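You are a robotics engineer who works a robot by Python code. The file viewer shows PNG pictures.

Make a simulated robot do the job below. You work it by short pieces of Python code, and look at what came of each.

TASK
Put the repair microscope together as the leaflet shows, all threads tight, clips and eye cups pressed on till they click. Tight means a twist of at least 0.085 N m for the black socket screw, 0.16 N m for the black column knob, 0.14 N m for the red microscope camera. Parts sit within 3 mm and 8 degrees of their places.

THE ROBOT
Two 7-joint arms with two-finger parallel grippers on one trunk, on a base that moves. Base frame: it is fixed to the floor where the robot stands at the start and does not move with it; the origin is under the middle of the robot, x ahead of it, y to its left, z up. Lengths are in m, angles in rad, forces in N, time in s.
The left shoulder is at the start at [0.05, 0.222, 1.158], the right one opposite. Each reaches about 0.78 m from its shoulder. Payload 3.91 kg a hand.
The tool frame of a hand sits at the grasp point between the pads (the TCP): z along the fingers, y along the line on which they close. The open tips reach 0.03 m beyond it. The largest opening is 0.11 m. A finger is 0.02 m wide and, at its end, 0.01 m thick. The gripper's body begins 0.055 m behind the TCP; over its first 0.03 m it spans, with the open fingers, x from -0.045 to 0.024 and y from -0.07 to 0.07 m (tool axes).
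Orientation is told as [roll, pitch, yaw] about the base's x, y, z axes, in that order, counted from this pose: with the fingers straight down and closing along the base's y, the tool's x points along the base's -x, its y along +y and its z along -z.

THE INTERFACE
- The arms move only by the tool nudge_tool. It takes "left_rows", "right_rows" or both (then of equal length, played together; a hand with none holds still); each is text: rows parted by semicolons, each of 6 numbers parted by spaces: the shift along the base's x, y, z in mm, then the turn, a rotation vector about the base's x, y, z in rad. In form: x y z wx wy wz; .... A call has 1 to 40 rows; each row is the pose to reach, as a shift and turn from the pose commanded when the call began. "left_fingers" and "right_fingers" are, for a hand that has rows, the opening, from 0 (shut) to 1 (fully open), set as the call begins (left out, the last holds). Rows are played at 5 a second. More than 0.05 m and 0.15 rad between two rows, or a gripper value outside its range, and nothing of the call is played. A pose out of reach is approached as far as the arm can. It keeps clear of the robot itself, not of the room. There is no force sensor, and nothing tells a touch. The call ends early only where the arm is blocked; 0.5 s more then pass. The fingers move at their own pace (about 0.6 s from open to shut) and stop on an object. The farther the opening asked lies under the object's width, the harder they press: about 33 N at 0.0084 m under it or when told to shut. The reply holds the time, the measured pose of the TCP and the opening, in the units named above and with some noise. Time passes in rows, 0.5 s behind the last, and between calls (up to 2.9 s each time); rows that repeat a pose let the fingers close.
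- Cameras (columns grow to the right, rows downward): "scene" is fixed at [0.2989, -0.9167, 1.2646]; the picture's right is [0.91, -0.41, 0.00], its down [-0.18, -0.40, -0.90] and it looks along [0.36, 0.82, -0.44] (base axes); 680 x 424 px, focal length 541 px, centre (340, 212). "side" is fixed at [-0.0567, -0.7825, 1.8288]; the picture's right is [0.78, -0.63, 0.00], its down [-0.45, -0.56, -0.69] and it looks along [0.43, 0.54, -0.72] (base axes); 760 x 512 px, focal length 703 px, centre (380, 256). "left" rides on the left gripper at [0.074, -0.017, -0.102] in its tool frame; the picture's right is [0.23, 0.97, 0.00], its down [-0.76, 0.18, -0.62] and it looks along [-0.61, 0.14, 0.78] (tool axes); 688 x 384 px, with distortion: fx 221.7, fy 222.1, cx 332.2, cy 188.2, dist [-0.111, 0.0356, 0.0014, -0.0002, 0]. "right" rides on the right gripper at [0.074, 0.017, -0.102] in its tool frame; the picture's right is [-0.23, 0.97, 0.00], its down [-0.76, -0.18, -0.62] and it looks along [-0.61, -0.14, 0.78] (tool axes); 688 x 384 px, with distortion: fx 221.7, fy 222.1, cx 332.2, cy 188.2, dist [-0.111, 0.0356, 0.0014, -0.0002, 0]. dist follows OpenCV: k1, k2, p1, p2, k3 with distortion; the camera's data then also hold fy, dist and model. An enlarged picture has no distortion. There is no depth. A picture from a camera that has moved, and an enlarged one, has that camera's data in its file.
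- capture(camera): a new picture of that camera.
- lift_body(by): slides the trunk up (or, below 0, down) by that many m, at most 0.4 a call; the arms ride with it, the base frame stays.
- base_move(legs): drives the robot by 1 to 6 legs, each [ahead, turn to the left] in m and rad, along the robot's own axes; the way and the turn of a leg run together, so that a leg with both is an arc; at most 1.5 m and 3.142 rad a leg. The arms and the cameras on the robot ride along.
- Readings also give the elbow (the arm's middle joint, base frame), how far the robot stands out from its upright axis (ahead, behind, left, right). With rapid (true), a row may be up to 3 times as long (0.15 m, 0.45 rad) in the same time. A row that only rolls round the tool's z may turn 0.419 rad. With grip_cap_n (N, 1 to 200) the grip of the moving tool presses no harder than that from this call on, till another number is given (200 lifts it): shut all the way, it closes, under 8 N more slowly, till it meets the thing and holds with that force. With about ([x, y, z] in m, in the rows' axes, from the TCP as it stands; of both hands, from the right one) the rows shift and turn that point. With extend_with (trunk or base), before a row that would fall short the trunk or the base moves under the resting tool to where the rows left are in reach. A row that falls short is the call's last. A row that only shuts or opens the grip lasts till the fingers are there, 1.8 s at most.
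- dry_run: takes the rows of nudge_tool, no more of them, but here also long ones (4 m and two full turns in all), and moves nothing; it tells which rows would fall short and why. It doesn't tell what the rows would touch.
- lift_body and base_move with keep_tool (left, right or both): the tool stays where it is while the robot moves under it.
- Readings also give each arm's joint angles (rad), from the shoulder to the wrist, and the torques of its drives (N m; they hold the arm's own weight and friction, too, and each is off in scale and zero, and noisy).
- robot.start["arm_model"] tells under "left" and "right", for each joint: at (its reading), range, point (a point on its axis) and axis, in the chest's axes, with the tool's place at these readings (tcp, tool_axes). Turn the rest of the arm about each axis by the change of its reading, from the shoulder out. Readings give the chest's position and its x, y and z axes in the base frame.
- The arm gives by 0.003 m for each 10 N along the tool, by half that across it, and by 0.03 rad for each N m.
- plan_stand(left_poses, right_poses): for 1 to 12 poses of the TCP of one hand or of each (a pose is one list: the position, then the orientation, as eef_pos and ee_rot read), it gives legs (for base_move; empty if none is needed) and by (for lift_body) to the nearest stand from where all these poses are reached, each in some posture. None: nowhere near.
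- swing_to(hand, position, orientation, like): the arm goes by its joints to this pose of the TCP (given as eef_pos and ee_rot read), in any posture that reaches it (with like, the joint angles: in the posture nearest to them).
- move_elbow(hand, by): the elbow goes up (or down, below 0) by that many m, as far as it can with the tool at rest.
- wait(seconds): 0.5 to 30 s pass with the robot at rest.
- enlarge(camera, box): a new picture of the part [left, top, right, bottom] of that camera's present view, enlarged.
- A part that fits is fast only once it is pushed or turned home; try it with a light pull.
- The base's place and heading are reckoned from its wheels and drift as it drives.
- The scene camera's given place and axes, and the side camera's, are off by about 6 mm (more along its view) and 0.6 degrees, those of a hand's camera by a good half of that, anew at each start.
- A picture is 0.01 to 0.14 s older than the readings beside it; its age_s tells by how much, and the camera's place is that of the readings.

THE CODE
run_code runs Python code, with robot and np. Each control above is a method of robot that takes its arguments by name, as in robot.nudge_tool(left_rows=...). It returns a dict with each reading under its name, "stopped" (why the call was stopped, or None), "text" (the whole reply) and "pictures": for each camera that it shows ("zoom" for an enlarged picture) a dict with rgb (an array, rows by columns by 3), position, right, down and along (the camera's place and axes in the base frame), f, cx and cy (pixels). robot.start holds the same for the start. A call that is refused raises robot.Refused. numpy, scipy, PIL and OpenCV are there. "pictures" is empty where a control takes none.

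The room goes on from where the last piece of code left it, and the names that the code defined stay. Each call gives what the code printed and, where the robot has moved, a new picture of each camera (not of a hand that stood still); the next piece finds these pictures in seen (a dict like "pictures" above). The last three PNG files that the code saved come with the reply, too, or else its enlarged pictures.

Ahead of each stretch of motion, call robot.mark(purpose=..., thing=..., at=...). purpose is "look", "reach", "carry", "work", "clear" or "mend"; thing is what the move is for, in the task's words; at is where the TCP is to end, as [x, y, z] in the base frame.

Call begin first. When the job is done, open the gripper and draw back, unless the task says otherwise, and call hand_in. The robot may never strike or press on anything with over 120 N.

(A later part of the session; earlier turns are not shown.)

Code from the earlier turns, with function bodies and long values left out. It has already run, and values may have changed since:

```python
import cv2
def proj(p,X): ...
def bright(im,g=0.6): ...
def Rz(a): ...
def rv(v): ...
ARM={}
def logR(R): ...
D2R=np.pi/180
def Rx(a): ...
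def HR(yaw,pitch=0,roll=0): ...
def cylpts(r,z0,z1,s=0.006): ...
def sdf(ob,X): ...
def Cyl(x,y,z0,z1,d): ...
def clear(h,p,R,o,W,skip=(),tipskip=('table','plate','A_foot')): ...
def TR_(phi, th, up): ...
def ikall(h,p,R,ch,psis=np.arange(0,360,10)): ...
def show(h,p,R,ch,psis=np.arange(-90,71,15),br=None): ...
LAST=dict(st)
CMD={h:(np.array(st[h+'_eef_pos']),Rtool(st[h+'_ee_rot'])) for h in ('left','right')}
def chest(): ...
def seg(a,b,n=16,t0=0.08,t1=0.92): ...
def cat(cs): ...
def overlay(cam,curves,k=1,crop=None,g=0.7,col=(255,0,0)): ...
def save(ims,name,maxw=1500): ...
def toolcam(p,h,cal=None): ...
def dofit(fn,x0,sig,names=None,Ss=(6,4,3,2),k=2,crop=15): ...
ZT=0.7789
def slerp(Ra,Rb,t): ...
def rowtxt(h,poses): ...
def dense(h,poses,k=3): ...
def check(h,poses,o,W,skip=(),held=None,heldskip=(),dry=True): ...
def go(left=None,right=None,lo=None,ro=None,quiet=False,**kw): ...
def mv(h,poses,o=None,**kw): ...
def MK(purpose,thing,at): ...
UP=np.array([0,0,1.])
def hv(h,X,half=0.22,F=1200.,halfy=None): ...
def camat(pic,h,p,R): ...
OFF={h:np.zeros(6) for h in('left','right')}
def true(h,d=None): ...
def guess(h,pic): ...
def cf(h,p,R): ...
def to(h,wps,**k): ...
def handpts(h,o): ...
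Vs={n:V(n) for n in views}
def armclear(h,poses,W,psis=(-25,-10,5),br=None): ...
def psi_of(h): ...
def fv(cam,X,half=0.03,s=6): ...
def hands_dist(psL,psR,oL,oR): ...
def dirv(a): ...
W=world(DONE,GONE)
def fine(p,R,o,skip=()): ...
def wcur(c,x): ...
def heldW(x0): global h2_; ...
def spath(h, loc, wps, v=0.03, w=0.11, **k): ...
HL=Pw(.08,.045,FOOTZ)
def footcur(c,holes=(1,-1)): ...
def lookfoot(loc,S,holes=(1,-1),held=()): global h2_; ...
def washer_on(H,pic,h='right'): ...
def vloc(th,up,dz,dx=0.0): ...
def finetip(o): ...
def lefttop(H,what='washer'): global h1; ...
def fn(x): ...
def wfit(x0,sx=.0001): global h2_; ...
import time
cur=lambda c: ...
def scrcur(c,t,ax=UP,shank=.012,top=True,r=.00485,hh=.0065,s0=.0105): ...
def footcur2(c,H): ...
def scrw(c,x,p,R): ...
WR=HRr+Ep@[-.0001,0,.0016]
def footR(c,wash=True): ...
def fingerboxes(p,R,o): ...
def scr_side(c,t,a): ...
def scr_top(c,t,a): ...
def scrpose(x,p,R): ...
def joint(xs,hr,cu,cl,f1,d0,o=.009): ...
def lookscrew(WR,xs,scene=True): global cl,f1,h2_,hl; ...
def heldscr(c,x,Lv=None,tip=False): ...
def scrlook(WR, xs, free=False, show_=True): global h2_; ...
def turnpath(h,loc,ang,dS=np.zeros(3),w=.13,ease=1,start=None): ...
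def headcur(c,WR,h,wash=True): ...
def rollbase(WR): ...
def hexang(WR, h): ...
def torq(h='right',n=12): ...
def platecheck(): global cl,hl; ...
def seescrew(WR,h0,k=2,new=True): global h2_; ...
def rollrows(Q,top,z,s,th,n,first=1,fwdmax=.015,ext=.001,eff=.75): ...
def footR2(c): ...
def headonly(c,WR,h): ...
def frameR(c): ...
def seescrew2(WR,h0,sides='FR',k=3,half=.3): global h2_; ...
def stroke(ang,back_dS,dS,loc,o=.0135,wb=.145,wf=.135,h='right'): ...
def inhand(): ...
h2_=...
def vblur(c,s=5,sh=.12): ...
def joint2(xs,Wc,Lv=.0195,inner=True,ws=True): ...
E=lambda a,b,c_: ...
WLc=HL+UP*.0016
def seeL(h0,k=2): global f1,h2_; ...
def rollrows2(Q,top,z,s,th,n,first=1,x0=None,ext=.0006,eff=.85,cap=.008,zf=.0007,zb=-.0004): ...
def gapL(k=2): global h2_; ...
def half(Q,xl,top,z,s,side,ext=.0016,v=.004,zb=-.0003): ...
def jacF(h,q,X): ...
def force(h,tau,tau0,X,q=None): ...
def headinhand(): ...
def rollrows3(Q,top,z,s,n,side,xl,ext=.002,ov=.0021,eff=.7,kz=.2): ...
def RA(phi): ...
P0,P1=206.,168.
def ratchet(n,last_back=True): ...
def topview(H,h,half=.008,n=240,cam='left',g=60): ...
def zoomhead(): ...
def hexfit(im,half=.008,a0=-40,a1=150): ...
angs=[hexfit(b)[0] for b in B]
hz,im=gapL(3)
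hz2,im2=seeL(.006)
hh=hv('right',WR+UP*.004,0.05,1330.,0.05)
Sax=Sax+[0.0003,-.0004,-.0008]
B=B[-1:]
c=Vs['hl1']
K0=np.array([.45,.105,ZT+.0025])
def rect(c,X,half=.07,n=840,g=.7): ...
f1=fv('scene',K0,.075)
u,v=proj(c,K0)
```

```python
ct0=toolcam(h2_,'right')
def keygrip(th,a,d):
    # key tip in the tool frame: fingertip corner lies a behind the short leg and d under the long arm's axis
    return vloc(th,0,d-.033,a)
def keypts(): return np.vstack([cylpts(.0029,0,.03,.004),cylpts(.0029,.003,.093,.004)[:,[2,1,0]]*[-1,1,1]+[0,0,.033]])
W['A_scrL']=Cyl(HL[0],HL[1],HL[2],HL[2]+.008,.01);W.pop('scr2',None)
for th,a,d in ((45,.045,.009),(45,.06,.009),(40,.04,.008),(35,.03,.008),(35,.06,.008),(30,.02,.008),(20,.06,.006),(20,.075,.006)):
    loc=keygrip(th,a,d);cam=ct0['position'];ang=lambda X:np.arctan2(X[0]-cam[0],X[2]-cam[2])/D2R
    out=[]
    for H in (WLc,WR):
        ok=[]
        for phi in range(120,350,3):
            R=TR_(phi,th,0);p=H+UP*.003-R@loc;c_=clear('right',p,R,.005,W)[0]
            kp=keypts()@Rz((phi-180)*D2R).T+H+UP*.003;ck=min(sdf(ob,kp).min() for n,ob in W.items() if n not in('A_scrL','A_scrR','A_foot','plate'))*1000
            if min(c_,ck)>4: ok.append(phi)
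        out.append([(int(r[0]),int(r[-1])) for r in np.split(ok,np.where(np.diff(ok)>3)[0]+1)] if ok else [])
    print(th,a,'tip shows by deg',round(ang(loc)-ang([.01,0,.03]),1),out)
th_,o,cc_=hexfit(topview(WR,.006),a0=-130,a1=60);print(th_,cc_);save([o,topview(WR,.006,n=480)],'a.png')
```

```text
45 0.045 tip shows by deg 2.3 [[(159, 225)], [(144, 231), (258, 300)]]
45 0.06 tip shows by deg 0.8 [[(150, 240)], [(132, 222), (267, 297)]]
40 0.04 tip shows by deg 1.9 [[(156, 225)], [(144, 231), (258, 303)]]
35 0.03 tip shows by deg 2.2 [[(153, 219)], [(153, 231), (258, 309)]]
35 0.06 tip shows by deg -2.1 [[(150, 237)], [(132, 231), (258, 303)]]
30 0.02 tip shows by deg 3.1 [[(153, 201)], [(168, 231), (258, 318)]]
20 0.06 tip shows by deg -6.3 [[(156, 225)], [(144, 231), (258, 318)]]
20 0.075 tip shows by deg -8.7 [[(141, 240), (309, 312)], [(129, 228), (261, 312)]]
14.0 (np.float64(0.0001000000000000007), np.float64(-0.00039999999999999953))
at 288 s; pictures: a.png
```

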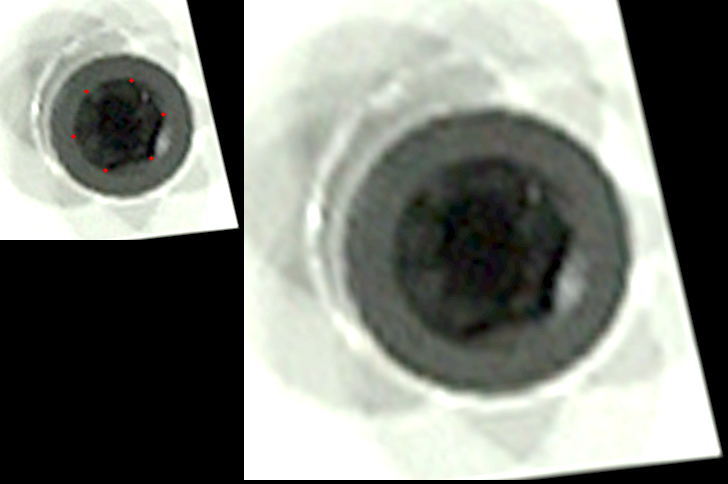

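```python
print(ARM['left']['dt'][[-1,-3,-6]],LAST['left_joint angles'],LAST['trunk travel left (down, up)'],chest())
KC=np.array([.4532,.0574,ZT+.0025]);KAZ=94.95
RK0=np.array([dirv(KAZ),dirv(KAZ-90),-UP]).T   # key axes: x along the long arm from the bend, y along the short leg, z = x cross y
print(np.linalg.det(RK0))
AL=.020
for yaw in (KAZ,KAZ-180):
    R=HR(yaw);p=KC+dirv(KAZ)*AL+UP*(.030-.0025+.0003);print('pick yaw',yaw,clear('left',p,R,.014,W))
    for dz in (0,.05):
        ch=list(chest());ch[2]+=dz;print(' trunk',dz);show('left',p,R,ch,[-40,-20,0,20,40],br=1)
```

```text
[0.2192 0.2407 0.2723] [1.794, -0.223, -1.679, 0.761, -1.306, 1.621, -2.079] [-0.4, 0.082] (0.2204, -0.0737, 1.1574, np.float64(0.006899890500127956))
1.0
pick yaw 94.95 (np.float64(29.2), 'finger', 'table')
 trunk 0
   0.04 6 -40 [ 0.07  0.59 -0.74  2.39 -2.62  1.97 -0.47] [0.3 0.3 0.9]
   0.12 4 -20 [ 0.39  0.79 -1.09  2.39 -2.42  1.77 -0.19] [0.36 0.35 0.96]
   0.12 4 0 [ 0.86  0.87 -1.57  2.39 -2.29  1.54  0.04] [0.42 0.36 1.02]
   0.12 4 20 [ 1.32  0.79 -2.05  2.39 -2.2   1.28  0.25] [0.48 0.35 1.09]
   0.12 4 40 [ 1.64  0.59 -2.41  2.39 -2.17  1.01  0.46] [0.52 0.31 1.16]
 trunk 0.05
   0.12 5 -40 [-0.03  0.58 -0.74  2.26 -2.74  1.81 -0.56] [0.27 0.3  0.95]
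   0.25 4 -20 [ 0.28  0.77 -1.09  2.26 -2.55  1.65 -0.27] [0.34 0.34 0.99]
   0.25 4 0 [ 0.72  0.84 -1.57  2.26 -2.42  1.46 -0.02] [0.41 0.36 1.05]
   0.25 4 20 [ 1.16  0.77 -2.05  2.26 -2.33  1.23  0.21] [0.47 0.34 1.11]
   0.16 3 40 [ 1.47  0.58 -2.41  2.26 -2.3   1.    0.45] [0.52 0.3  1.17]
pick yaw -85.05 (np.float64(29.2), 'finger', 'table')
 trunk 0
   0.04 6 -40 [ 0.07  0.59 -0.74  2.39 -2.62  1.97  2.67] [0.3 0.3 0.9]
   0.05 7 -20 [ 0.39  0.79 -1.09  2.39 -2.42  1.77  2.95] [0.36 0.35 0.96]
   0.11 7 20 [ 1.32  0.79 -2.05  2.39 -2.2   1.28 -2.89] [0.48 0.35 1.09]
   0.12 4 40 [ 1.64  0.59 -2.41  2.39 -2.17  1.01 -2.68] [0.52 0.31 1.16]
 trunk 0.05
   0.12 5 -40 [-0.03  0.58 -0.74  2.26 -2.74  1.81  2.58] [0.27 0.3  0.95]
   0.13 7 -20 [ 0.28  0.77 -1.09  2.26 -2.55  1.65  2.87] [0.34 0.34 0.99]
   0.07 7 20 [ 1.16  0.77 -2.05  2.26 -2.33  1.23 -2.93] [0.47 0.34 1.11]
   0.16 3 40 [ 1.47  0.58 -2.41  2.26 -2.3   1.   -2.69] [0.52 0.3  1.17]
at 288 s; pictures: none, as the robot has not moved
```

```python
RLp=HR(KAZ);pLp=KC+dirv(KAZ)*AL+UP*(.030-.0025+.0003)
def rel(pk,Rk,p,R): return Rk.T@(p-pk),Rk.T@R
GL=rel(KC,RK0,pLp,RLp)
THK,AK,DK=45,.055,.008;locK=keygrip(THK,AK,DK)
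def keyframe(tip,phi):
    Rk=np.array([dirv(phi),-UP,np.cross(dirv(phi),-UP)]).T;return tip+UP*.033,Rk
pk,Rk=keyframe(np.zeros(3),180);R=TR_(180,THK,0);GR=rel(pk,Rk,-R@locK,R)
def hand_at(pk,Rk,G): return pk+Rk@G[0],Rk@G[1]
Wk={k:v for k,v in W.items()}
rng=np.random.default_rng(0);res=[];ch=chest()
pr0,Rr0=hand_at(*keyframe(WR+UP*.02,199),GR)
def bestik(h,p,R,br,psis):
    S=[a for a in ikall(h,p,R,ch,psis) if np.sign(a[3][5])==br and abs(a[3][5])>.35 and a[3][0]>-.3];return max(S,key=lambda a:a[0]) if S else None
t_=time.time()
while time.time()-t_<50:
    K=np.array([rng.uniform(.52,.68),rng.uniform(-.2,.02),rng.uniform(.86,1.0)]);phi=rng.uniform(150,260);rho=rng.uniform(0,50);pi_=rng.uniform(-10,35)
    _,Rk=keyframe(K,phi);Rk=Rk@Rx(rho*D2R)@Rz(pi_*D2R)
    pl_,Rl_=hand_at(K,Rk,GL);pr_,Rr_=hand_at(K,Rk,GR)
    if Rl_[2,2]>.05: Rk=keyframe(K,phi)[1]@Rx(-rho*D2R)@Rz(pi_*D2R);pl_,Rl_=hand_at(K,Rk,GL);pr_,Rr_=hand_at(K,Rk,GR);rho=-rho
    a=bestik('left',pl_,Rl_,1,[0,20]);
    if a is None or a[0]<.25: continue
    b=bestik('right',pr_,Rr_,-1,[-25,-10])
    if b is None or b[0]<.25: continue
    c1_=clear('left',pl_,Rl_,.014,Wk);c2_=clear('right',pr_,Rr_,.014,Wk)
    if min(c1_[0],c2_[0])<22: continue
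    cost=max(np.linalg.norm(pl_-pLp)/.03,np.linalg.norm(logR(Rl_@RLp.T))/.12)+max(np.linalg.norm(pr_-pr0)/.03,np.linalg.norm(logR(Rr_@Rr0.T))/.12)
    res.append((cost,K,phi,rho,pi_,a,b,c1_,c2_,Rk))
res.sort(key=lambda r:r[0]);print(len(res))
for r in res[:10]: print(round(r[0],1),np.round(r[1],3),np.round(r[2:5]),'L',round(r[5][0],2),r[5][2],np.round(r[5][3],1),'R',round(r[6][0],2),r[6][2],np.round(r[6][3],1),float(r[7][0]),r[7][2],float(r[8][0]),r[8][2])
```

```text
284
18.7 [ 0.617 -0.049  0.955] [170. -36.  26.] L 0.61 0 [ 1.3  0.9 -1.6  1.9 -0.9  0.8  0. ] R 0.4 -24 [ 0.2  0.  -1.3  2.1 -1.1 -1.6  1.7] 46.9 leaf 38.5 sleeve
18.7 [ 0.619 -0.056  0.989] [171. -35.  25.] L 0.57 0 [ 1.4  0.9 -1.6  1.9 -0.9  0.8  0.1] R 0.28 -24 [ 0.3  0.  -1.3  2.2 -0.9 -1.7  1.6] 63.4 leaf 72.7 sleeve
18.7 [ 0.533 -0.147  0.893] [165. -43.  28.] L 0.47 0 [ 1.2  0.6 -1.6  2.  -1.6  0.8  0.5] R 0.31 -9 [-0.1  0.4 -1.4  2.2 -1.4 -1.5  2.1] 36.2 sleeve 64.2 eye1
18.7 [ 0.647 -0.127  0.935] [172. -39.  33.] L 0.78 0 [ 1.3  0.6 -1.6  1.7 -1.1  0.8  0.1] R 0.34 -24 [ 0.1  0.3 -1.2  2.2 -1.1 -1.4  1.9] 29.9 leaf 49.9 eye1
18.7 [ 0.526 -0.171  0.87 ] [175. -33.  32.] L 0.46 0 [ 1.   0.6 -1.6  2.1 -1.9  0.5  0.6] R 0.3 -9 [-0.2  0.6 -1.4  2.2 -1.4 -1.4  2.1] 31.5 sleeve 53.3 table
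18.7 [ 0.544 -0.102  0.928] [174. -34.  33.] L 0.35 0 [ 1.2  0.8 -1.6  2.2 -1.4  0.6  0.4] R 0.31 -9 [-0.1  0.3 -1.4  2.2 -1.4 -1.5  1.8] 28.9 sleeve 68.3 eye1
18.7 [ 0.643 -0.075  0.983] [171. -35.  35.] L 0.71 0 [ 1.4  0.8 -1.6  1.8 -0.9  0.8 -0.1] R 0.41 -24 [ 0.3  0.1 -1.3  2.1 -1.1 -1.6  1.7] 51.0 leaf 70.9 sleeve
18.8 [ 0.594 -0.13   0.904] [163. -50.  27.] L 0.67 0 [ 1.3  0.5 -1.6  1.8 -1.4  0.9  0.4] R 0.36 -24 [-0.1  0.3 -1.2  2.2 -1.3 -1.4  2.1] 42.8 sleeve 60.3 eye1
18.8 [ 0.547 -0.064  0.918] [155. -48.  31.] L 0.49 0 [ 1.3  0.8 -1.6  2.  -1.2  1.   0.1] R 0.29 -24 [-0.2 -0.1 -1.3  1.8 -1.6 -1.6  2.1] 35.9 sleeve 47.6 sleeve
18.8 [ 0.636 -0.066  0.977] [173. -40.  25.] L 0.62 0 [ 1.4  0.8 -1.6  1.9 -1.1  0.8  0.3] R 0.26 -24 [ 0.3  0.1 -1.3  2.2 -0.9 -1.6  1.7] 52.3 leaf 67.5 sleeve
at 288 s; pictures: none, as the robot has not moved
```

```python
KH=np.array([.635,-.095,.945]);RKH=keyframe(KH,178)[1]@Rx(-35*D2R)@Rz(18*D2R)
pLh,RLh=hand_at(KH,RKH,GL);pRh,RRh=hand_at(KH,RKH,GR)
print(pLh,RLh[:,2],pRh,RRh[:,2]);show('left',pLh,RLh,ch,[-20,0,20,40],br=1);print();show('right',pRh,RRh,ch,[-35,-25,-10,5],br=-1)
print(clear('left',pLh,RLh,.014,W),clear('right',pRh,RRh,.014,W),psi_of('left'),psi_of('right'))
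OFF['left']=np.array([.0006,-.0003,-.0003,0,.002,.002])
psL=to('left',[([.66,-.10,1.03],HR(25)),([.55,.04,.935],HR(70)),([.485,.072,.865],HR(KAZ-5)),(pLp+[.002,0,.028],RLp),(pLp+UP*.016,RLp)])
check('left',psL,.016,W);armclear('left',psL,W,psis=(0,20,40))
for p,R_ in psL[::2]: show('left',p,R_,ch,[20],br=1)
p,R=true('right')
pRw=pRh-RRh[:,2]*.03
psR=to('right',[(p+[-.02,-.006,.025],R),([.62,-.125,.89],TR_(192,48,0)),(pRw,RRh)])
check('right',psR,.0135,W);armclear('right',psR,W);hands_dist(psL,psR,.016,.014)
for p,R_ in psR[::2]: show('right',p,R_,ch,[-25],br=-1)
```

```text
[ 0.6169 -0.068   0.9559] [-0.0286 -0.8187 -0.5736] [ 0.5631 -0.0913  0.9433] [ 0.8996  0.2291 -0.3719]
   0.6 4 -20 [ 0.95  0.7  -1.12  1.91 -1.45  0.93  0.57] [0.47 0.33 1.02]
   0.6 4 0 [ 1.31  0.76 -1.57  1.91 -1.18  0.65  0.47] [0.49 0.34 1.1 ]
   0.54 3 20 [ 1.68  0.7  -2.03  1.91 -0.69  0.42  0.13] [0.51 0.33 1.18]
   0.17 3 40 [ 1.96  0.53 -2.39  1.91  0.22  0.35 -0.64] [0.52 0.29 1.24]

   0.1 4 -35 [ 0.11  0.33 -1.09  2.41 -0.65 -1.37  1.49] [ 0.31 -0.37  0.87]
   0.1 4 -24 [ 0.27  0.39 -1.22  2.41 -0.61 -1.47  1.62] [ 0.35 -0.39  0.89]
   0.1 4 -9 [ 0.52  0.45 -1.42  2.41 -0.53 -1.6   1.83] [ 0.41 -0.41  0.92]
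   0.1 4 4 [ 0.79  0.46 -1.64  2.41 -0.43 -1.72  2.05] [ 0.47 -0.41  0.96]
(np.float64(35.8), 'cam', 'leaf') (np.float64(68.9), 'tip', 'sleeve') 9 -18
left 17 rows; hand clearance (np.float64(13.4), 'tip', 'sleeve') at row 11.0; every row is in reach
arm {0: ((79, 'wall', 0), (0.07, 4, 15)), 20: ((79, 'wall', 0), (0.07, 4, 15)), 40: ((79, 'wall', 0), (0.07, 4, 15))}
   0.21 2 20 [ 1.89 -0.19 -1.86  0.86 -1.11  1.52 -2.04] [0.55 0.08 1.24]
   0.41 2 20 [ 1.94  0.01 -1.86  1.25 -1.13  1.43 -1.67] [0.55 0.13 1.26]
   0.58 2 20 [ 1.95  0.18 -1.87  1.57 -1.19  1.36 -1.31] [0.55 0.19 1.26]
   0.67 3 20 [ 1.92  0.34 -1.89  1.82 -1.29  1.3  -0.99] [0.54 0.23 1.25]
   0.49 4 20 [ 1.88  0.49 -1.93  2.03 -1.41  1.27 -0.68] [0.53 0.27 1.23]
   0.31 4 20 [ 1.82  0.63 -1.97  2.2  -1.55  1.25 -0.39] [0.51 0.31 1.21]
   0.18 4 20 [ 1.69  0.72 -2.01  2.34 -1.77  1.25 -0.08] [0.5  0.33 1.18]
   0.08 4 20 [ 1.49  0.79 -2.05  2.43 -2.03  1.28  0.2 ] [0.49 0.35 1.13]
   0.08 4 20 [ 1.37  0.79 -2.06  2.43 -2.16  1.29  0.26] [0.48 0.35 1.11]
right 12 rows; hand clearance (np.float64(1.1), 'tip', 'A_scrL') at row 0.3; every row is in reach
arm {-25: ((83, 'A_column', 0), (0.01, 4, 11)), -10: ((80, 'table', 10), (0.01, 4, 11)), 5: ((83, 'A_column', 0), (0.01, 4, 11))}
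hand to hand mm 29 row 13
   0.56 4 -24 [ 0.59  0.56 -1.07  1.96  0.26 -1.1   0.74] [ 0.43 -0.44  0.95]
   0.37 4 -24 [ 0.57  0.57 -1.08  2.14  0.16 -1.3   0.89] [ 0.42 -0.44  0.94]
   0.23 4 -24 [ 0.52  0.51 -1.13  2.28 -0.04 -1.53  1.11] [ 0.41 -0.42  0.93]
   0.13 4 -24 [ 0.43  0.5  -1.16  2.38 -0.21 -1.54  1.29] [ 0.39 -0.42  0.92]
   0.06 4 -24 [ 0.32  0.45 -1.19  2.46 -0.43 -1.54  1.44] [ 0.37 -0.41  0.9 ]
   0.02 4 -24 [ 0.2   0.4  -1.23  2.5  -0.66 -1.51  1.54] [ 0.34 -0.39  0.88]
at 288 s; pictures: scene, side
```

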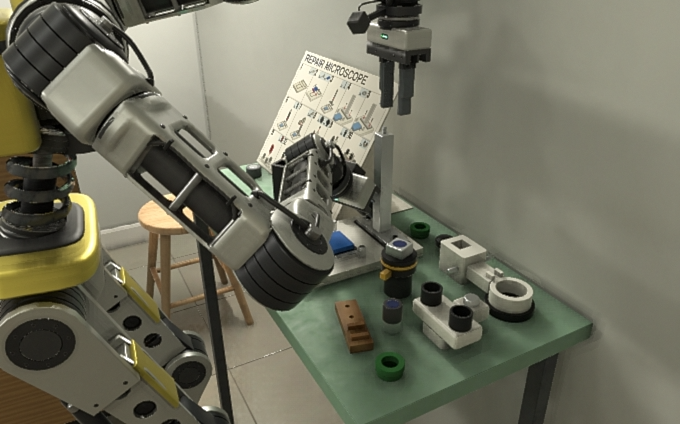

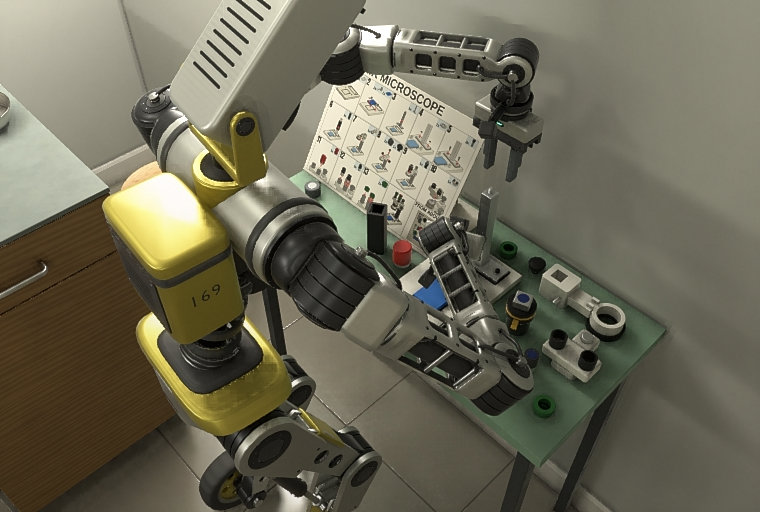

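```python
res=[];t_=time.time()
while time.time()-t_<45:
    K=np.array([rng.uniform(.57,.67),rng.uniform(-.15,-.02),rng.uniform(.88,.98)]);phi=rng.uniform(155,185);rho=-rng.uniform(20,55);pi_=rng.uniform(10,45)
    Rk=keyframe(K,phi)[1]@Rx(rho*D2R)@Rz(pi_*D2R)
    pl_,Rl_=hand_at(K,Rk,GL);pr_,Rr_=hand_at(K,Rk,GR)
    b=bestik('right',pr_-Rr_[:,2]*.025,Rr_,-1,[-20])
    if b is None or b[0]<.33: continue
    a=bestik('left',pl_,Rl_,1,[5]);a2=bestik('left',pl_-Rl_[:,2]*.06,Rl_,1,[5])
    if a is None or a2 is None or min(a[0],a2[0])<.3 or a[3][5]<.65: continue
    c1_=clear('left',pl_,Rl_,.014,Wk);c2_=clear('right',pr_,Rr_,.014,Wk)
    if min(c1_[0],c2_[0])<28: continue
    cost=max(np.linalg.norm(pl_-pLp)/.03,np.linalg.norm(logR(Rl_@RLp.T))/.12)+max(np.linalg.norm(pr_-pr0)/.03,np.linalg.norm(logR(Rr_@Rr0.T))/.12)
    res.append((cost-3*min(a[0],b[0]),K,phi,rho,pi_,a,b,c1_,c2_,Rk))
res.sort(key=lambda r:r[0]);print(len(res))
for r in res[:8]: print(round(r[0],1),np.round(r[1],3),np.round(r[2:5]),'L',round(r[5][0],2),r[5][2],np.round(r[5][3],1),'R',round(r[6][0],2),r[6][2],np.round(r[6][3],1),np.round(r[6][4],2),float(r[7][0]),r[7][2],float(r[8][0]),r[8][2])
```

```text
332
17.2 [ 0.571 -0.139  0.89 ] [168. -48.  41.] L 0.57 4 [ 1.3  0.6 -1.7  1.9 -1.5  0.8  0.3] R 0.55 -20 [-0.2  0.2 -1.3  2.  -1.6 -1.4  2.3] [ 0.22 -0.35  0.87] 29.4 sleeve 35.5 table
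17.3 [ 0.579 -0.078  0.929] [166. -45.  33.] L 0.51 4 [ 1.4  0.8 -1.7  2.  -1.2  0.8  0.1] R 0.46 -20 [-0.1  0.1 -1.4  2.  -1.5 -1.5  2. ] [ 0.24 -0.29  0.86] 37.8 sleeve 44.1 sleeve
17.3 [ 0.634 -0.102  0.937] [172. -37.  41.] L 0.71 4 [ 1.4  0.7 -1.7  1.8 -1.   0.7 -0.1] R 0.5 -20 [ 0.1  0.2 -1.3  2.  -1.4 -1.5  1.9] [ 0.3  -0.33  0.86] 40.1 leaf 45.4 sleeve
17.3 [ 0.638 -0.107  0.927] [170. -39.  38.] L 0.76 4 [ 1.4  0.7 -1.7  1.8 -1.   0.7 -0.1] R 0.47 -20 [ 0.1  0.2 -1.3  2.  -1.3 -1.5  1.9] [ 0.3  -0.34  0.86] 32.5 leaf 46.6 sleeve
17.3 [ 0.58  -0.08   0.933] [170. -50.  39.] L 0.46 4 [ 1.5  0.8 -1.7  2.1 -1.3  0.8  0.3] R 0.48 -20 [-0.1  0.1 -1.3  2.  -1.6 -1.4  2.1] [ 0.23 -0.3   0.86] 45.4 sleeve 46.7 sleeve
17.4 [ 0.616 -0.071  0.942] [168. -45.  36.] L 0.63 4 [ 1.5  0.8 -1.7  1.9 -1.1  0.8  0. ] R 0.44 -20 [ 0.   0.  -1.4  2.  -1.4 -1.5  2. ] [ 0.29 -0.29  0.86] 52.2 sleeve 33.6 sleeve
17.4 [ 0.571 -0.087  0.946] [166. -46.  34.] L 0.47 4 [ 1.5  0.8 -1.7  2.  -1.2  0.8  0.2] R 0.43 -20 [-0.2  0.1 -1.4  2.1 -1.5 -1.5  2. ] [ 0.23 -0.3   0.86] 58.8 sleeve 63.6 sleeve
17.4 [ 0.586 -0.096  0.948] [166. -40.  38.] L 0.56 4 [ 1.4  0.7 -1.7  2.  -1.1  0.8 -0. ] R 0.46 -20 [-0.1  0.1 -1.4  2.  -1.5 -1.5  1.9] [ 0.25 -0.29  0.86] 58.3 sleeve 57.3 sleeve
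at 288 s; pictures: none, as the robot has not moved
```

```python
res=[];t_=time.time()
while time.time()-t_<50:
    K=np.array([rng.uniform(.56,.68),rng.uniform(-.2,-.02),rng.uniform(.86,.96)]);phi=rng.uniform(160,250);rho=-rng.uniform(10,55);pi_=rng.uniform(-15,30)
    Rk=keyframe(K,phi)[1]@Rx(rho*D2R)@Rz(pi_*D2R)
    pl_,Rl_=hand_at(K,Rk,GL);pr_,Rr_=hand_at(K,Rk,GR)
    b=bestik('right',pr_-Rr_[:,2]*.02,Rr_,-1,[-15])
    if b is None or b[0]<.2 or b[4][2]<.93: continue
    a=bestik('left',pl_,Rl_,1,[5]);a2=bestik('left',pl_-Rl_[:,2]*.06,Rl_,1,[5])
    if a is None or a2 is None or min(a[0],a2[0])<.2 or a[3][5]<.55: continue
    c1_=clear('left',pl_,Rl_,.014,Wk);c2_=clear('right',pr_,Rr_,.014,Wk)
    if min(c1_[0],c2_[0])<25: continue
    cost=max(np.linalg.norm(pl_-pLp)/.03,np.linalg.norm(logR(Rl_@RLp.T))/.12)+max(np.linalg.norm(pr_-pr0)/.03,np.linalg.norm(logR(Rr_@Rr0.T))/.12)
    res.append((cost-5*min(a[0],b[0]),K,phi,rho,pi_,a,b,c1_,c2_,Rk))
res.sort(key=lambda r:r[0]);print(len(res))
for r in res[:10]: print(round(r[0],1),np.round(r[1],3),np.round(r[2:5]),'L',round(r[5][0],2),r[5][2],np.round(r[5][3],1),'R',round(r[6][0],2),r[6][2],np.round(r[6][3],1),np.round(r[6][4],2),float(r[7][0]),r[7][2],float(r[8][0]),r[8][2])
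```

```text
210
19.0 [ 0.604 -0.16   0.867] [194. -49.  28.] L 0.53 4 [ 1.2  0.5 -1.7  2.  -2.2  0.8  1.4] R 0.2 -15 [-0.1  0.9 -1.1  2.3 -1.2 -0.8  2.5] [ 0.26 -0.52  0.97] 34.4 sleeve 25.9 A_mat
19.3 [ 0.673 -0.057  0.909] [197. -49.  24.] L 0.56 4 [ 1.4  0.8 -1.7  2.  -1.7  0.7  1.1] R 0.24 -15 [ 0.4  0.7 -1.3  2.3 -0.6 -0.9  2.1] [ 0.37 -0.46  0.93] 28.0 leaf 44.5 sleeve
19.4 [ 0.662 -0.075  0.887] [195. -54.  24.] L 0.59 4 [ 1.4  0.7 -1.7  1.9 -1.8  0.8  1.1] R 0.27 -15 [ 0.3  0.7 -1.2  2.2 -0.7 -0.8  2.3] [ 0.34 -0.48  0.93] 28.0 leaf 31.6 red
19.6 [ 0.651 -0.15   0.885] [206. -45.  30.] L 0.53 4 [ 1.2  0.5 -1.7  2.  -2.3  0.8  1.6] R 0.25 -15 [ 0.1  1.  -1.   2.3 -1.1 -0.5  2.5] [ 0.29 -0.54  0.99] 35.4 sleeve 30.4 plate
20.0 [ 0.666 -0.092  0.883] [197. -55.  21.] L 0.62 4 [ 1.4  0.6 -1.7  1.9 -1.8  0.8  1.3] R 0.26 -15 [ 0.3  0.8 -1.2  2.3 -0.7 -0.6  2.3] [ 0.34 -0.5   0.95] 25.0 sleeve 27.4 A_mat
20.0 [ 0.664 -0.034  0.912] [202. -46.  20.] L 0.45 4 [ 1.4  0.9 -1.7  2.1 -1.8  0.6  1.3] R 0.21 -15 [ 0.4  0.7 -1.3  2.3 -0.4 -0.8  1.9] [ 0.38 -0.47  0.94] 30.7 sleeve 29.6 sleeve
20.1 [ 0.675 -0.118  0.885] [201. -54.  21.] L 0.67 4 [ 1.4  0.5 -1.7  1.8 -1.9  0.8  1.4] R 0.27 -15 [ 0.3  1.  -1.1  2.2 -0.6 -0.5  2.3] [ 0.33 -0.53  0.98] 26.6 leaf 29.1 A_mat
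20.8 [ 0.676 -0.095  0.909] [205. -52.  21.] L 0.57 4 [ 1.4  0.6 -1.7  1.9 -2.   0.8  1.5] R 0.22 -15 [ 0.4  0.9 -1.1  2.3 -0.4 -0.5  2.1] [ 0.35 -0.53  0.98] 31.0 leaf 55.2 A_mat
21.2 [ 0.677 -0.183  0.903] [209. -39.   7.] L 0.43 4 [ 1.3  0.4 -1.7  1.9 -2.4  0.7  2.2] R 0.28 -15 [ 0.2  1.3 -0.6  2.2  1.3 -0.4  0.5] [ 0.31 -0.57  1.06] 29.0 A_column 41.9 zoom
21.3 [ 0.676 -0.047  0.92 ] [209. -46.  14.] L 0.45 4 [ 1.4  0.8 -1.7  2.1 -2.   0.7  1.7] R 0.23 -15 [ 0.6  0.9 -1.2  2.3  0.2 -0.6  1.6] [ 0.39 -0.51  0.99] 34.7 leaf 55.0 leaf
at 288 s; pictures: none, as the robot has not moved
```

```python
KH=np.array([.662,-.068,.897]);RKH=keyframe(KH,194)[1]@Rx(-50*D2R)@Rz(24*D2R)
pLh,RLh=hand_at(KH,RKH,GL);pRh,RRh=hand_at(KH,RKH,GR);pRw=pRh-RRh[:,2]*.022
print(pLh,RLh[:,2],pRh,RRh[:,2],clear('left',pLh,RLh,.014,W),clear('right',pRh,RRh,.014,W))
psL=to('left',[([.65,-.10,1.035],HR(25)),([.545,.0,.955],HR(65)),([.492,.066,.875],HR(KAZ-5)),(pLp+[.004,0,.028],RLp),(pLp+UP*.016,RLp)])
check('left',psL,.016,W);armclear('left',psL,W,psis=(0,20));hands_dist(psL,[CMD['right']],.016,.014)
p,R=true('right')
psR=to('right',[(p+[-.012,-.004,.022],R),([.635,-.115,.875],slerp(R,RRh,.4)),(pRw,RRh)])
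check('right',psR,.0135,W,skip=('A_scrL',));armclear('right',psR,W);hands_dist(psL,psR,.016,.014)
for p,R_ in psR[::2]: show('right',p,R_,ch,[-18],br=-1)
# left carry, from the key's place to the hand-over
keep=dict(CMD);CMD['left']=cf('left',pLp,RLp);CMD['right']=psR[-1]
kpl=(np.vstack([cylpts(.0029,0,.093,.004)[:,[2,1,0]],cylpts(.0029,0,.033,.004)[:,[0,2,1]]])-GL[0])@GL[1]
def leftcarry():
    return [(pLp+[.004,0,.022],RLp),([.51,.06,.895],slerp(RLp,RLh,.12)),([.585,.03,.975],slerp(RLp,RLh,.55)),(pLh-RLh[:,2]*.05+RKH[:,0]*-.02,RLh),(pLh+RKH[:,0]*-.012,RLh)]
psC=to('left',leftcarry());check('left',psC,.006,W,held=kpl,heldskip=('table',),dry=False);armclear('left',psC,W,psis=(0,20));hands_dist(psC,[CMD['right']],.006,.014)
for p,R_ in psC[::2]: show('left',p,R_,ch,[10],br=1)
CMD.update(keep)
```

```text
[ 0.6384 -0.049   0.9131] [ 0.1555 -0.6237 -0.766 ] [ 0.5909 -0.0781  0.8908] [ 0.8394  0.4922 -0.2304] (np.float64(29.1), 'cam', 'leaf') (np.float64(39.5), 'tip', 'red')
left 17 rows; hand clearance (np.float64(16.4), 'tip', 'sleeve') at row 11.3; every row is in reach
arm {0: ((80, 'wall', 0), (0.07, 4, 15)), 20: ((80, 'wall', 0), (0.07, 4, 15))}
hand to hand mm 58 row 5
right 12 rows; hand clearance (np.float64(4.7), 'finger', 'A_column') at row 0.3; every row is in reach
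arm {-25: ((82, 'A_column', 0), (0.24, 4, 9)), -10: ((82, 'A_column', 0), (0.24, 4, 9)), 5: ((82, 'A_column', 0), (0.24, 4, 9))}
hand to hand mm 41 row 7
   0.56 4 -18 [ 0.7   0.6  -1.2   1.96  0.28 -1.08  0.85] [ 0.44 -0.45  0.97]
   0.43 4 -18 [ 0.67  0.66 -1.19  2.08  0.23 -1.07  0.99] [ 0.43 -0.46  0.97]
   0.35 4 -18 [ 0.57  0.69 -1.18  2.17  0.08 -0.99  1.24] [ 0.41 -0.47  0.96]
   0.29 4 -18 [ 0.46  0.71 -1.18  2.23 -0.14 -0.92  1.51] [ 0.39 -0.47  0.95]
   0.25 4 -18 [ 0.34  0.69 -1.19  2.26 -0.41 -0.89  1.79] [ 0.36 -0.47  0.93]
   0.24 4 -18 [ 0.24  0.66 -1.2   2.28 -0.66 -0.88  2.04] [ 0.34 -0.46  0.92]
left 18 rows; hand clearance (np.float64(21.5), 'cam', 'leaf') at row 18.0; held (np.float64(7.0), 'leaf', 18.0); 
arm {0: ((95, 'leaf', 17), (0.09, 4, 1)), 20: ((95, 'leaf', 17), (0.09, 4, 1))}
hand to hand mm 40 row 18
   0.1 4 9 [ 1.13  0.85 -1.83  2.41 -2.21  1.42  0.15] [0.46 0.36 1.06]
   0.11 4 9 [ 1.35  0.85 -1.82  2.4  -1.97  1.37  0.18] [0.47 0.36 1.11]
   0.2 4 9 [ 1.55  0.84 -1.83  2.32 -1.71  1.27  0.2 ] [0.48 0.36 1.15]
   0.28 4 9 [ 1.67  0.86 -1.83  2.23 -1.53  1.16  0.25] [0.48 0.36 1.17]
   0.37 4 9 [ 1.75  0.87 -1.84  2.15 -1.39  1.07  0.33] [0.47 0.36 1.19]
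   0.44 4 9 [ 1.74  0.86 -1.84  2.07 -1.33  0.97  0.45] [0.47 0.36 1.19]
   0.49 4 9 [ 1.69  0.83 -1.83  2.02 -1.36  0.83  0.63] [0.48 0.36 1.18]
   0.54 4 9 [ 1.63  0.8  -1.82  1.97 -1.43  0.7   0.84] [0.49 0.35 1.17]
   0.6 4 9 [ 1.51  0.71 -1.8   1.92 -1.6   0.64  0.98] [0.51 0.33 1.14]
at 288 s; pictures: scene, side
```

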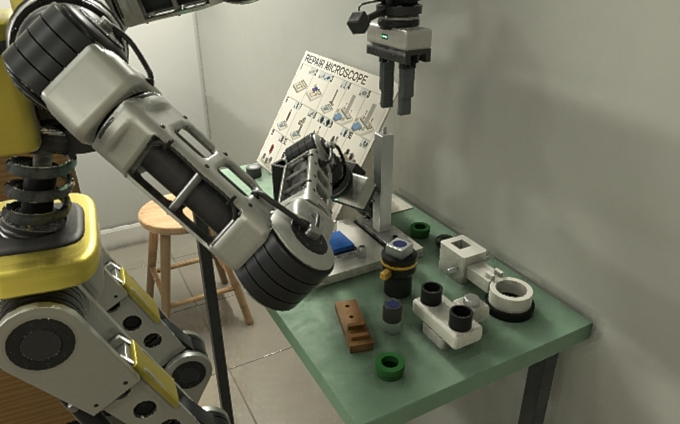

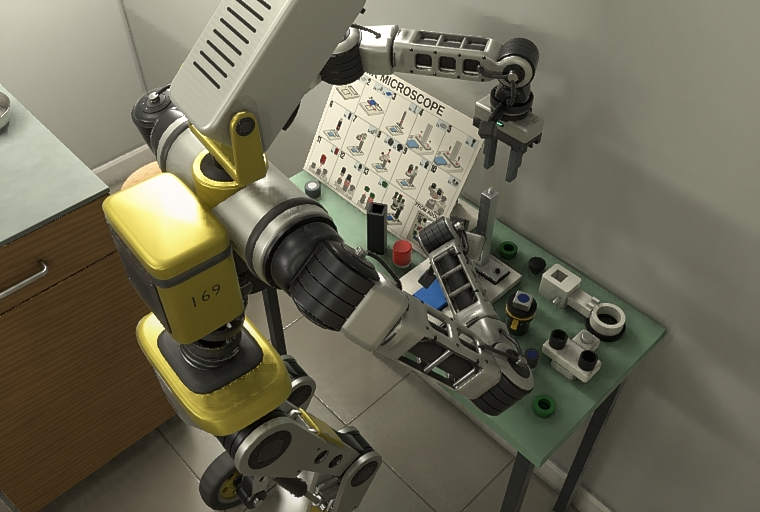

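```python
KH=np.array([.655,-.068,.897])
pLh,RLh=hand_at(KH,RKH,GL);pRh,RRh=hand_at(KH,RKH,GR);pRw=pRh-RKH[:,1]*.028
psR=to('right',[(p+[-.012,-.003,.022],R),([.635,-.118,.875],slerp(R,RRh,.4)),(pRw,RRh)]);psR=[CMD['right']]*4+psR
check('right',psR,.0135,W,skip=('A_scrL',),dry=False);armclear('right',psR,W);hands_dist(psL,psR,.016,.014)
n=max(len(psL),len(psR));pad=lambda a,n:list(a)+[a[-1]]*(n-len(a))
d=robot.dry_run(left_rows=rowtxt('left',pad(psL,n)),right_rows=rowtxt('right',pad(psR,n)))['text'];print(d)
if 'every row' in d:
    MK('reach','hex key',pLp);go(left=psL,right=psR,lo=.018,ro=.0135)
    hl=hv('left',KC+dirv(KAZ)*.02,0.42,1200.,0.3);p,R=true('left',guess('left',hl));cl=camat(hl,'left',p,R)
    def keycur(pk,Rk,a0=.012,a1=.09,short=True,w=.00289):
        P=lambda x,y,z=0:pk+Rk@[x,y,z]
        o=[seg(P(a0,s_*w),P(a1,s_*w),24,0,1) for s_ in(1,-1)]
        if short: o+=[seg(P(s_*w,.012),P(s_*w,.031),12,0,1) for s_ in(1,-1)]+[seg(P(-.002,.033,-.0025),P(.002,.033,-.0025),4)]
        return o
    save([overlay(cl,keycur(KC,RK0))],'a.png')
```

```text
right 20 rows; hand clearance (np.float64(-3.0), 'tip', 'leaf') at row 6.7; 
arm {-25: ((79, 'A_column', 0), (0.2, 4, 18)), -10: ((79, 'A_column', 0), (0.2, 4, 18)), 5: ((79, 'A_column', 0), (0.2, 4, 18))}
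hand to hand mm 2 row 8
right hand would fall short: row 9, 10 (row 9: the arm would meet the other arm; short by 0.013 m and 0.0 rad; another posture of the arm reaches the last pose; with extend_with the robot looks for a place from which the rows are in reach)
at 288 s; pictures: scene, side
```

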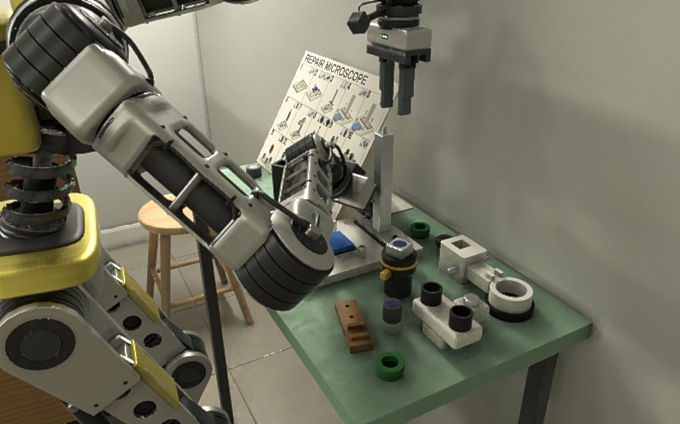

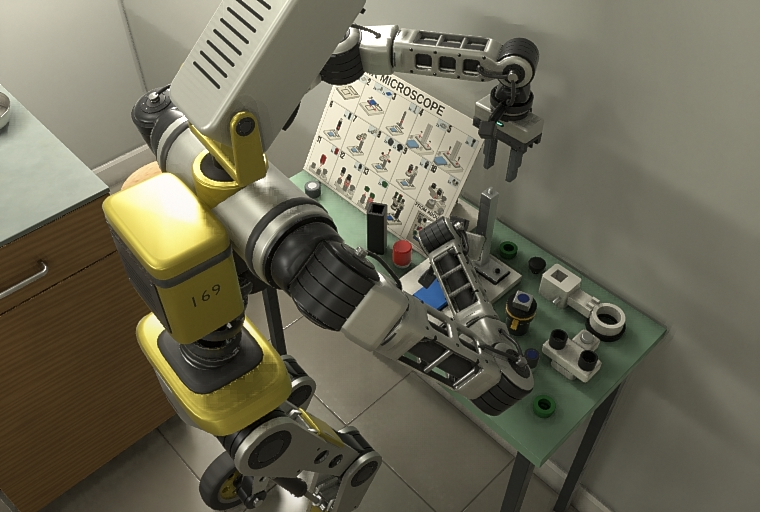

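```python
def pad(a,n): return list(a)+[a[-1]]*(n-len(a))
def safe(left=None,right=None,lo=None,ro=None,skip=(),minc=4,held={},heldskip=(),minh=12,minheld=3,run=True,oL=None,oR=None,**kw):
    n=max(len(left or []),len(right or []));ok=True;a={};O={'left':oL or lo or max(LAST['left_opening'],.001),'right':oR or ro or max(LAST['right_opening'],.001)}
    for h,ps in (('left',left),('right',right)):
        if not ps: continue
        ps=pad(ps,n);a[h+'_rows']=rowtxt(h,ps);D=[(p+OFF[h][:3],R) for p,R in dense(h,ps,2)]
        cs=[clear(h,p,R,O[h],W,skip) for p,R in D];i=int(np.argmin([c[0] for c in cs]));print(h,n,'rows; clear',float(cs[i][0]),cs[i][1:],'row',(i+1)/2,end='; ');ok&=cs[i][0]>=minc
        if h in held:
            b=min((round(float(1000*sdf(ob,held[h]@R.T+p).min()),1),nm,(j+1)/2) for j,(p,R) in enumerate(D) for nm,ob in W.items() if nm not in heldskip and nm not in skip);print('held',b,end='; ');ok&=b[0]>=minheld
        print()
    from scipy.spatial import cKDTree
    A=pad(left or [CMD['left']],n);B=pad(right or [CMD['right']],n)
    XL=np.vstack(list(handpts('left',O['left']).values()))[::2];XR=np.vstack(list(handpts('right',O['right']).values()))[::2]
    d=[cKDTree(XL@x[1].T+x[0]).query(XR@y[1].T+y[0])[0].min() for x,y in zip(A,B)];print('hands',round(min(d)*1000),'row',int(np.argmin(d))+1,end='; ');ok&=min(d)*1000>=minh
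    t=robot.dry_run(**a)['text'];print(t);ok&='every row' in t
    if ok and run: go(left=left,right=right,lo=lo,ro=ro,**kw);return not LAST['stopped']
    print('NOT RUN' if run else 'checked only');return False
pr_,Rr_=true('right')
psR=to('right',[(pr_+[-.012,-.002,.022],Rr_),([.635,-.118,.875],slerp(Rr_,RRh,.4)),(pRw,RRh)]);psR=[CMD['right']]*4+psR
def keycur(pk,Rk,a0=.012,a1=.09,short=True,w=.00289):
    P=lambda x,y,z=0:pk+Rk@[x,y,z]
    o=[seg(P(a0,s_*w),P(a1,s_*w),24,0,1) for s_ in(1,-1)]
    if short: o+=[seg(P(s_*w,.012),P(s_*w,.031),12,0,1) for s_ in(1,-1)]+[seg(P(-.002,.033,-.0025),P(.002,.033,-.0025),4)]
    return o
MK('reach','hex key',pLp)
if safe(psL,psR,.018,.0135,skip=('A_scrL',)):
    hl=hv('left',KC+dirv(KAZ)*.02,0.42,1200.,0.3);p,R=true('left',guess('left',hl));cl=camat(hl,'left',p,R)
    save([overlay(cl,keycur(KC,RK0))],'a.png')
```

```text
left 17 rows; clear 15.8 ('tip', 'sleeve') row 11.5; 
right 17 rows; clear 5.8 ('body', 'A_column') row 0.5; 
hands 39 row 7; every row is in reach
t=292.2 left pos [0.4512 0.0769 0.8254] err mm [ 0.3 -0.7 -0.1] mrad [-4. -0.  4.] open 0.0177 q [ 1.53  0.71 -2.22  2.43 -2.14  1.17  0.35] tau [8.43, -0.86, 3.93, 2.18, 0.08, 0.17, 0.05]
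t=292.2 right pos [ 0.5777 -0.1013  0.9083] err mm [-0.4 -0.1  0.5] mrad [-1.  3. -0.] open 0.0134 q [-0.07  0.53 -0.85  2.31 -0.5  -0.7   1.69] tau [2.68, 0.73, 2.37, 6.19, -0.22, 0.66, 0.06]
Traceback (most recent call last):
  File "code174", line 27, in <module>
    hl=hv('left',KC+dirv(KAZ)*.02,0.42,1200.,0.3);p,R=true('left',guess('left',hl));cl=camat(hl,'left',p,R)
  File "code35", line 6, in hv
    return hmos(h,(n[0]-half,n[1]-hy,n[0]+half,n[1]+hy),F)
  File "code24", line 17, in hmos
    c=distort([[cx-344/F,cy],[cx+344/F,cy],[cx,cy-192/F],[cx,cy+192/F]])
  File "code24", line 7, in distort
    return cv2.projectPoints(np.c_[np.atleast_2d(xy),np.ones(len(np.atleast_2d(xy)))],np.zeros(3),np.zeros(3),KH,DIST)[0][:,0]
           ~~~~~~~~~~~~~~~~~^^^^^^^^^^^^^^^^^^^^^^^^^^^^^^^^^^^^^^^^^^^^^^^^^^^^^^^^^^^^^^^^^^^^^^^^^^^^^^^^^^^^^^^^^^
cv2.error: OpenCV(4.12.0) /io/opencv/modules/calib3d/src/calibration_base.cpp:591: error: (-5:Bad argument) Intrinsic parameters must be 3x3 floating-point matrix in function 'projectPoints'
at 292 s; pictures: scene, right, left, side
```

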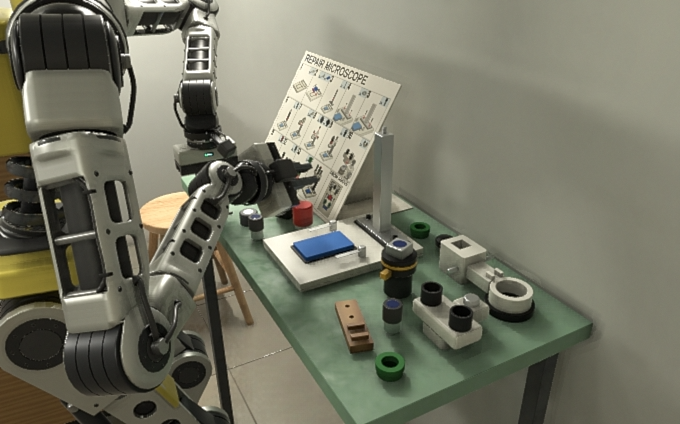

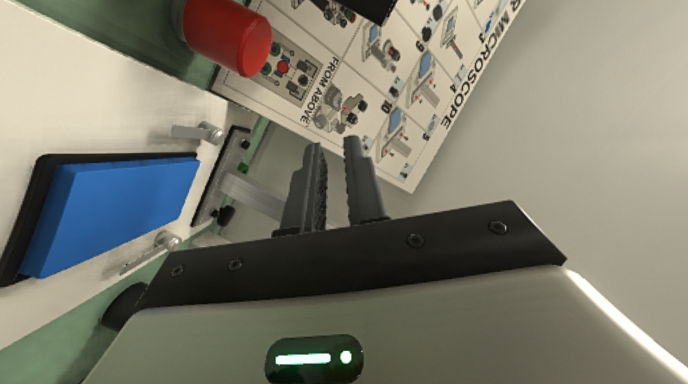

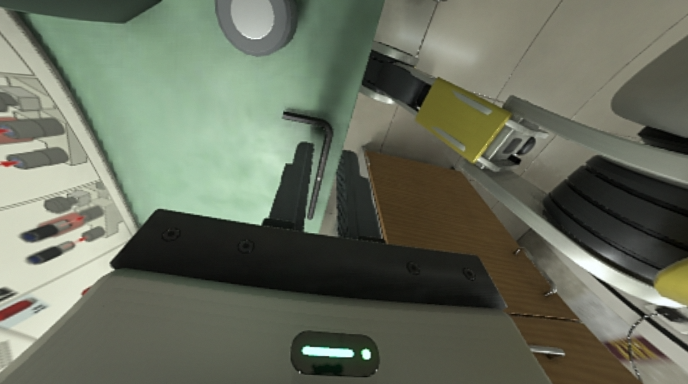

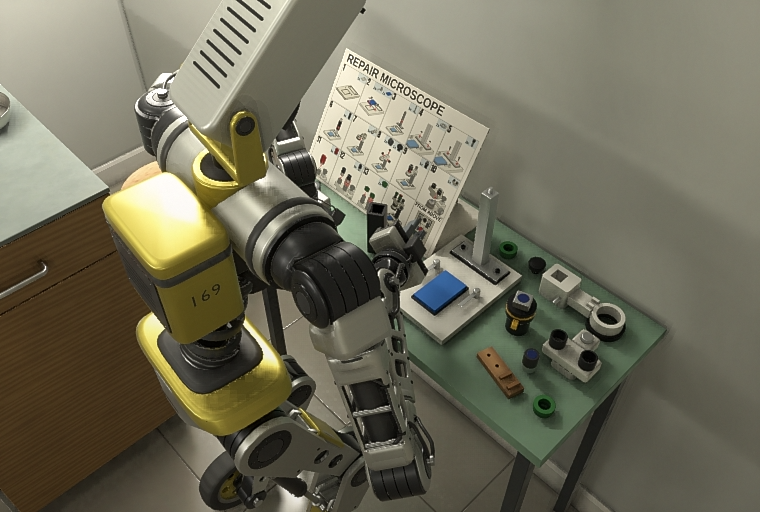

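```python
KHO=KH.copy();KH=np.array([[221.7,0,332.2],[0,222.1,188.2],[0,0,1.]])
import types,dis
def gl(code):
    s={i.argval for i in dis.get_instructions(code) if i.opname=='LOAD_GLOBAL'}
    for k in code.co_consts:
        if isinstance(k,types.CodeType): s|=gl(k)
    return s
used={}
for n_,f_ in list(globals().items()):
    if isinstance(f_,types.FunctionType) and f_.__globals__ is globals():
        for g in gl(f_.__code__):
            if g in globals() and not callable(globals()[g]) and not isinstance(globals()[g],types.ModuleType): used.setdefault(g,[]).append(n_)
print({k:v[:3] for k,v in used.items()})
hl=hv('left',KC+dirv(KAZ)*.02,0.3,1200.,0.33);p,R=true('left',guess('left',hl));cl=camat(hl,'left',p,R)
save([overlay(cl,keycur(KC,RK0))],'a.png')
```

```text
{'robot': ['zoom', 'mosaic', 'hmos'], 'S0': ['mosaic', 'fv'], 'CAL': ['cc', 'BA', 'f_'], 'VC': ['V', 'BA'], 'views': ['V', 'BA'], 'TF0': ['V', 'BA', 'fv'], 'STARTV': ['V', 'BA'], 'ARM': ['fk', 'ik', 'ikall'], 'D2R': ['HR', 'Box', 'Pw'], 'R0': ['HR', 'rpy'], 'CAMP': ['handpts', 'toolcam', 'hv'], '_hp': ['handpts'], 'CAMR': ['handpts', 'toolcam', 'hv'], 'PL': ['Pw', 'PBox', 'toP'], 'LOOSE': ['world'], 'ROOM': ['world'], 'KP': ['evalbase'], 'LOG': ['note'], 'LAST': ['note', 'chest', 'guess'], 'CMD': ['note', 'rowtxt', 'dense'], 'DIST': ['distort'], 'KH': ['distort'], '_sm': ['smooth'], 'HRr': ['cur', 'fn'], 'UP': ['cur', 'lookcol', 'blockcur'], 'Sx': ['cur'], 'obs': ['BA', 'autoobs'], 'PT': ['BA', 'autoobs', 'blockcur'], 'TOOLOBS': ['BA'], 'cams': ['BA'], 'SAMEZ': ['BA'], 'DISTS': ['BA'], 'TP0': ['tres'], 'TO': ['tres'], 'TPS': ['tres'], 'TPAR': ['_to'], 'c': ['fn'], 'Ep': ['fn', 'lookfoot', 'washer_on'], 'Vs': ['TT'], 'OPEN': ['go'], 'OFF': ['true', 'locate', 'cf'], 'hc': ['toH', 'HBox'], 'ZT': ['toH', 'HBox',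 'toA'], 'hy': ['toH', 'HBox'], 'CIRR': ['autoobs'], 'bot': ['seat'], 'Rl': ['seat', 'seatM', 'seatC'], 'xL': ['lookclip'], 'clipH': ['lookclip'], 'h1': ['lookclip', 'lookmat', 'lookcol'], 'RrP': ['seatR'], 'botR': ['seatR'], 'okm': ['vis0'], 'ay': ['toA', 'Aw', 'ABox'], 'sqc': ['toA', 'Aw'], 'mtop': ['seatM'], 'Rw': ['pw_'], 'locW': ['pw_', 'heldW', 'wfit'], 'W': ['lookmat', 'lookcol', 'lookfoot'], 'matH': ['lookmat'], 'xM': ['lookmat'], 'xC': ['seatC', 'lookcol'], 'colH': ['lookcol'], 'Rf': ['lookcol'], 'OBJ': ['blockcur'], 'SM': ['fine'], 'h2_': ['lookblock', 'heldW', 'lookfoot'], 'Rwl': ['wcur'], 'FOOTZ': ['footcur', 'footcur2', 'footR'], 'RSl': ['heldscr', 'scrpose', 'scrlook'], 'LV': ['heldscr'], 'WR': ['footR'], 'pl': ['lookscrew', 'platecheck', 'topview'], 'hl': ['lookscrew', 'platecheck'], 'locS': ['scrlook'], 'cl': ['platecheck'], 'locG': ['inhand'], 'f1': ['joint2', 'seeL'], 'SH': ['joint2'], 'lf': ['E'], 'WOFF': ['seeL', 'gapL'], 'WLc': ['seeL', 'gapL', 'headinhand'], 'f': ['headinhand'], 'Sax': ['RA'], 'cor': ['RA'], 'R0c': ['RA'], 'phi_now': ['RA'], 'P1': ['ratchet'], 'P0': ['ratchet'], 'prof': ['ratchet'], 'cam': ['ang'], 'ch': ['bestik'], 'pLp': ['leftcarry'], 'RLh': ['leftcarry'], 'RLp': ['leftcarry'], 'pLh': ['leftcarry'], 'RKH': ['leftcarry']}
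at 292 s; pictures: a.png
```

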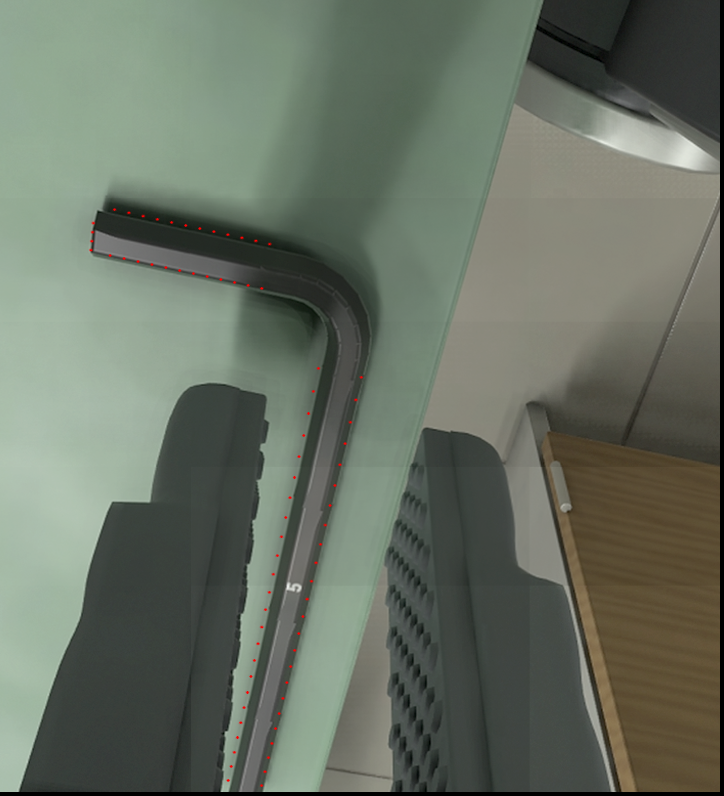

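```python
OFF['left']=guess('left',hl);OFF['left'][2]-=.0005;p,R=true('left');cl=camat(hl,'left',p,R)
def RKaz(az): return np.array([dirv(az),dirv(az-90),-UP]).T
x,im=dofit(lambda x:[(cl,cat(keycur(np.array([x[0],x[1],KC[2]]),RKaz(x[2]),a1=.085)))],[KC[0],KC[1],KAZ],[.001,.001,1],'x y az',k=1,crop=30)
KC=np.array([x[0],x[1],KC[2]]);KAZ=x[2];RK0=RKaz(KAZ);RLp=HR(KAZ);pLp=KC+dirv(KAZ)*AL+UP*(.030-.0025+.0001);GL=rel(KC,RK0,pLp,RLp)
ps=to('left',[(pLp+UP*.004,RLp),(pLp,RLp)],v=.008,ease=1);t0=np.array(LAST['left_joint torques'])
mv('left',ps);print(force('left',LAST['left_joint torques'],t0,pLp)[0])
hl=hv('left',KC+dirv(KAZ)*.02,0.3,1200.,0.33);clt=toolcam(hl,'left')
def keyintool(G,x):
    Rk=G[1].T@rv(x[3:6]);return -G[1].T@G[0]+G[1].T@x[:3],Rk
x,im=dofit(lambda x:[(clt,cat(keycur(*keyintool(GL,x),a1=.075)))],np.zeros(6),[.001,.001,.0005,.01,.01,.01],'x y z rx ry rz',k=1,crop=30);save(im,'a.png')
```

```text
{'inl': 0.8, 'rms': 0.48} x=0.4531 y=0.0575 az=95.2299
t=293.3 left pos [0.4506 0.0774 0.8106] err mm [-0.7 -0.8  0.9] mrad [-6. -2. -0.] open 0.0177 q [ 1.46  0.72 -2.21  2.39 -2.18  1.18  0.33] tau [7.75, -1.21, 3.56, 2.23, -0.07, -0.07, 0.11]
[0.0819 1.3959 2.922 ]
{'inl': 0.59, 'rms': 0.54} x=-0.0009 y=-0.0004 z=0.0003 rx=0.0024 ry=-0.0044 rz=-0.0014
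at 293 s; pictures: scene, left, side, a.png
```

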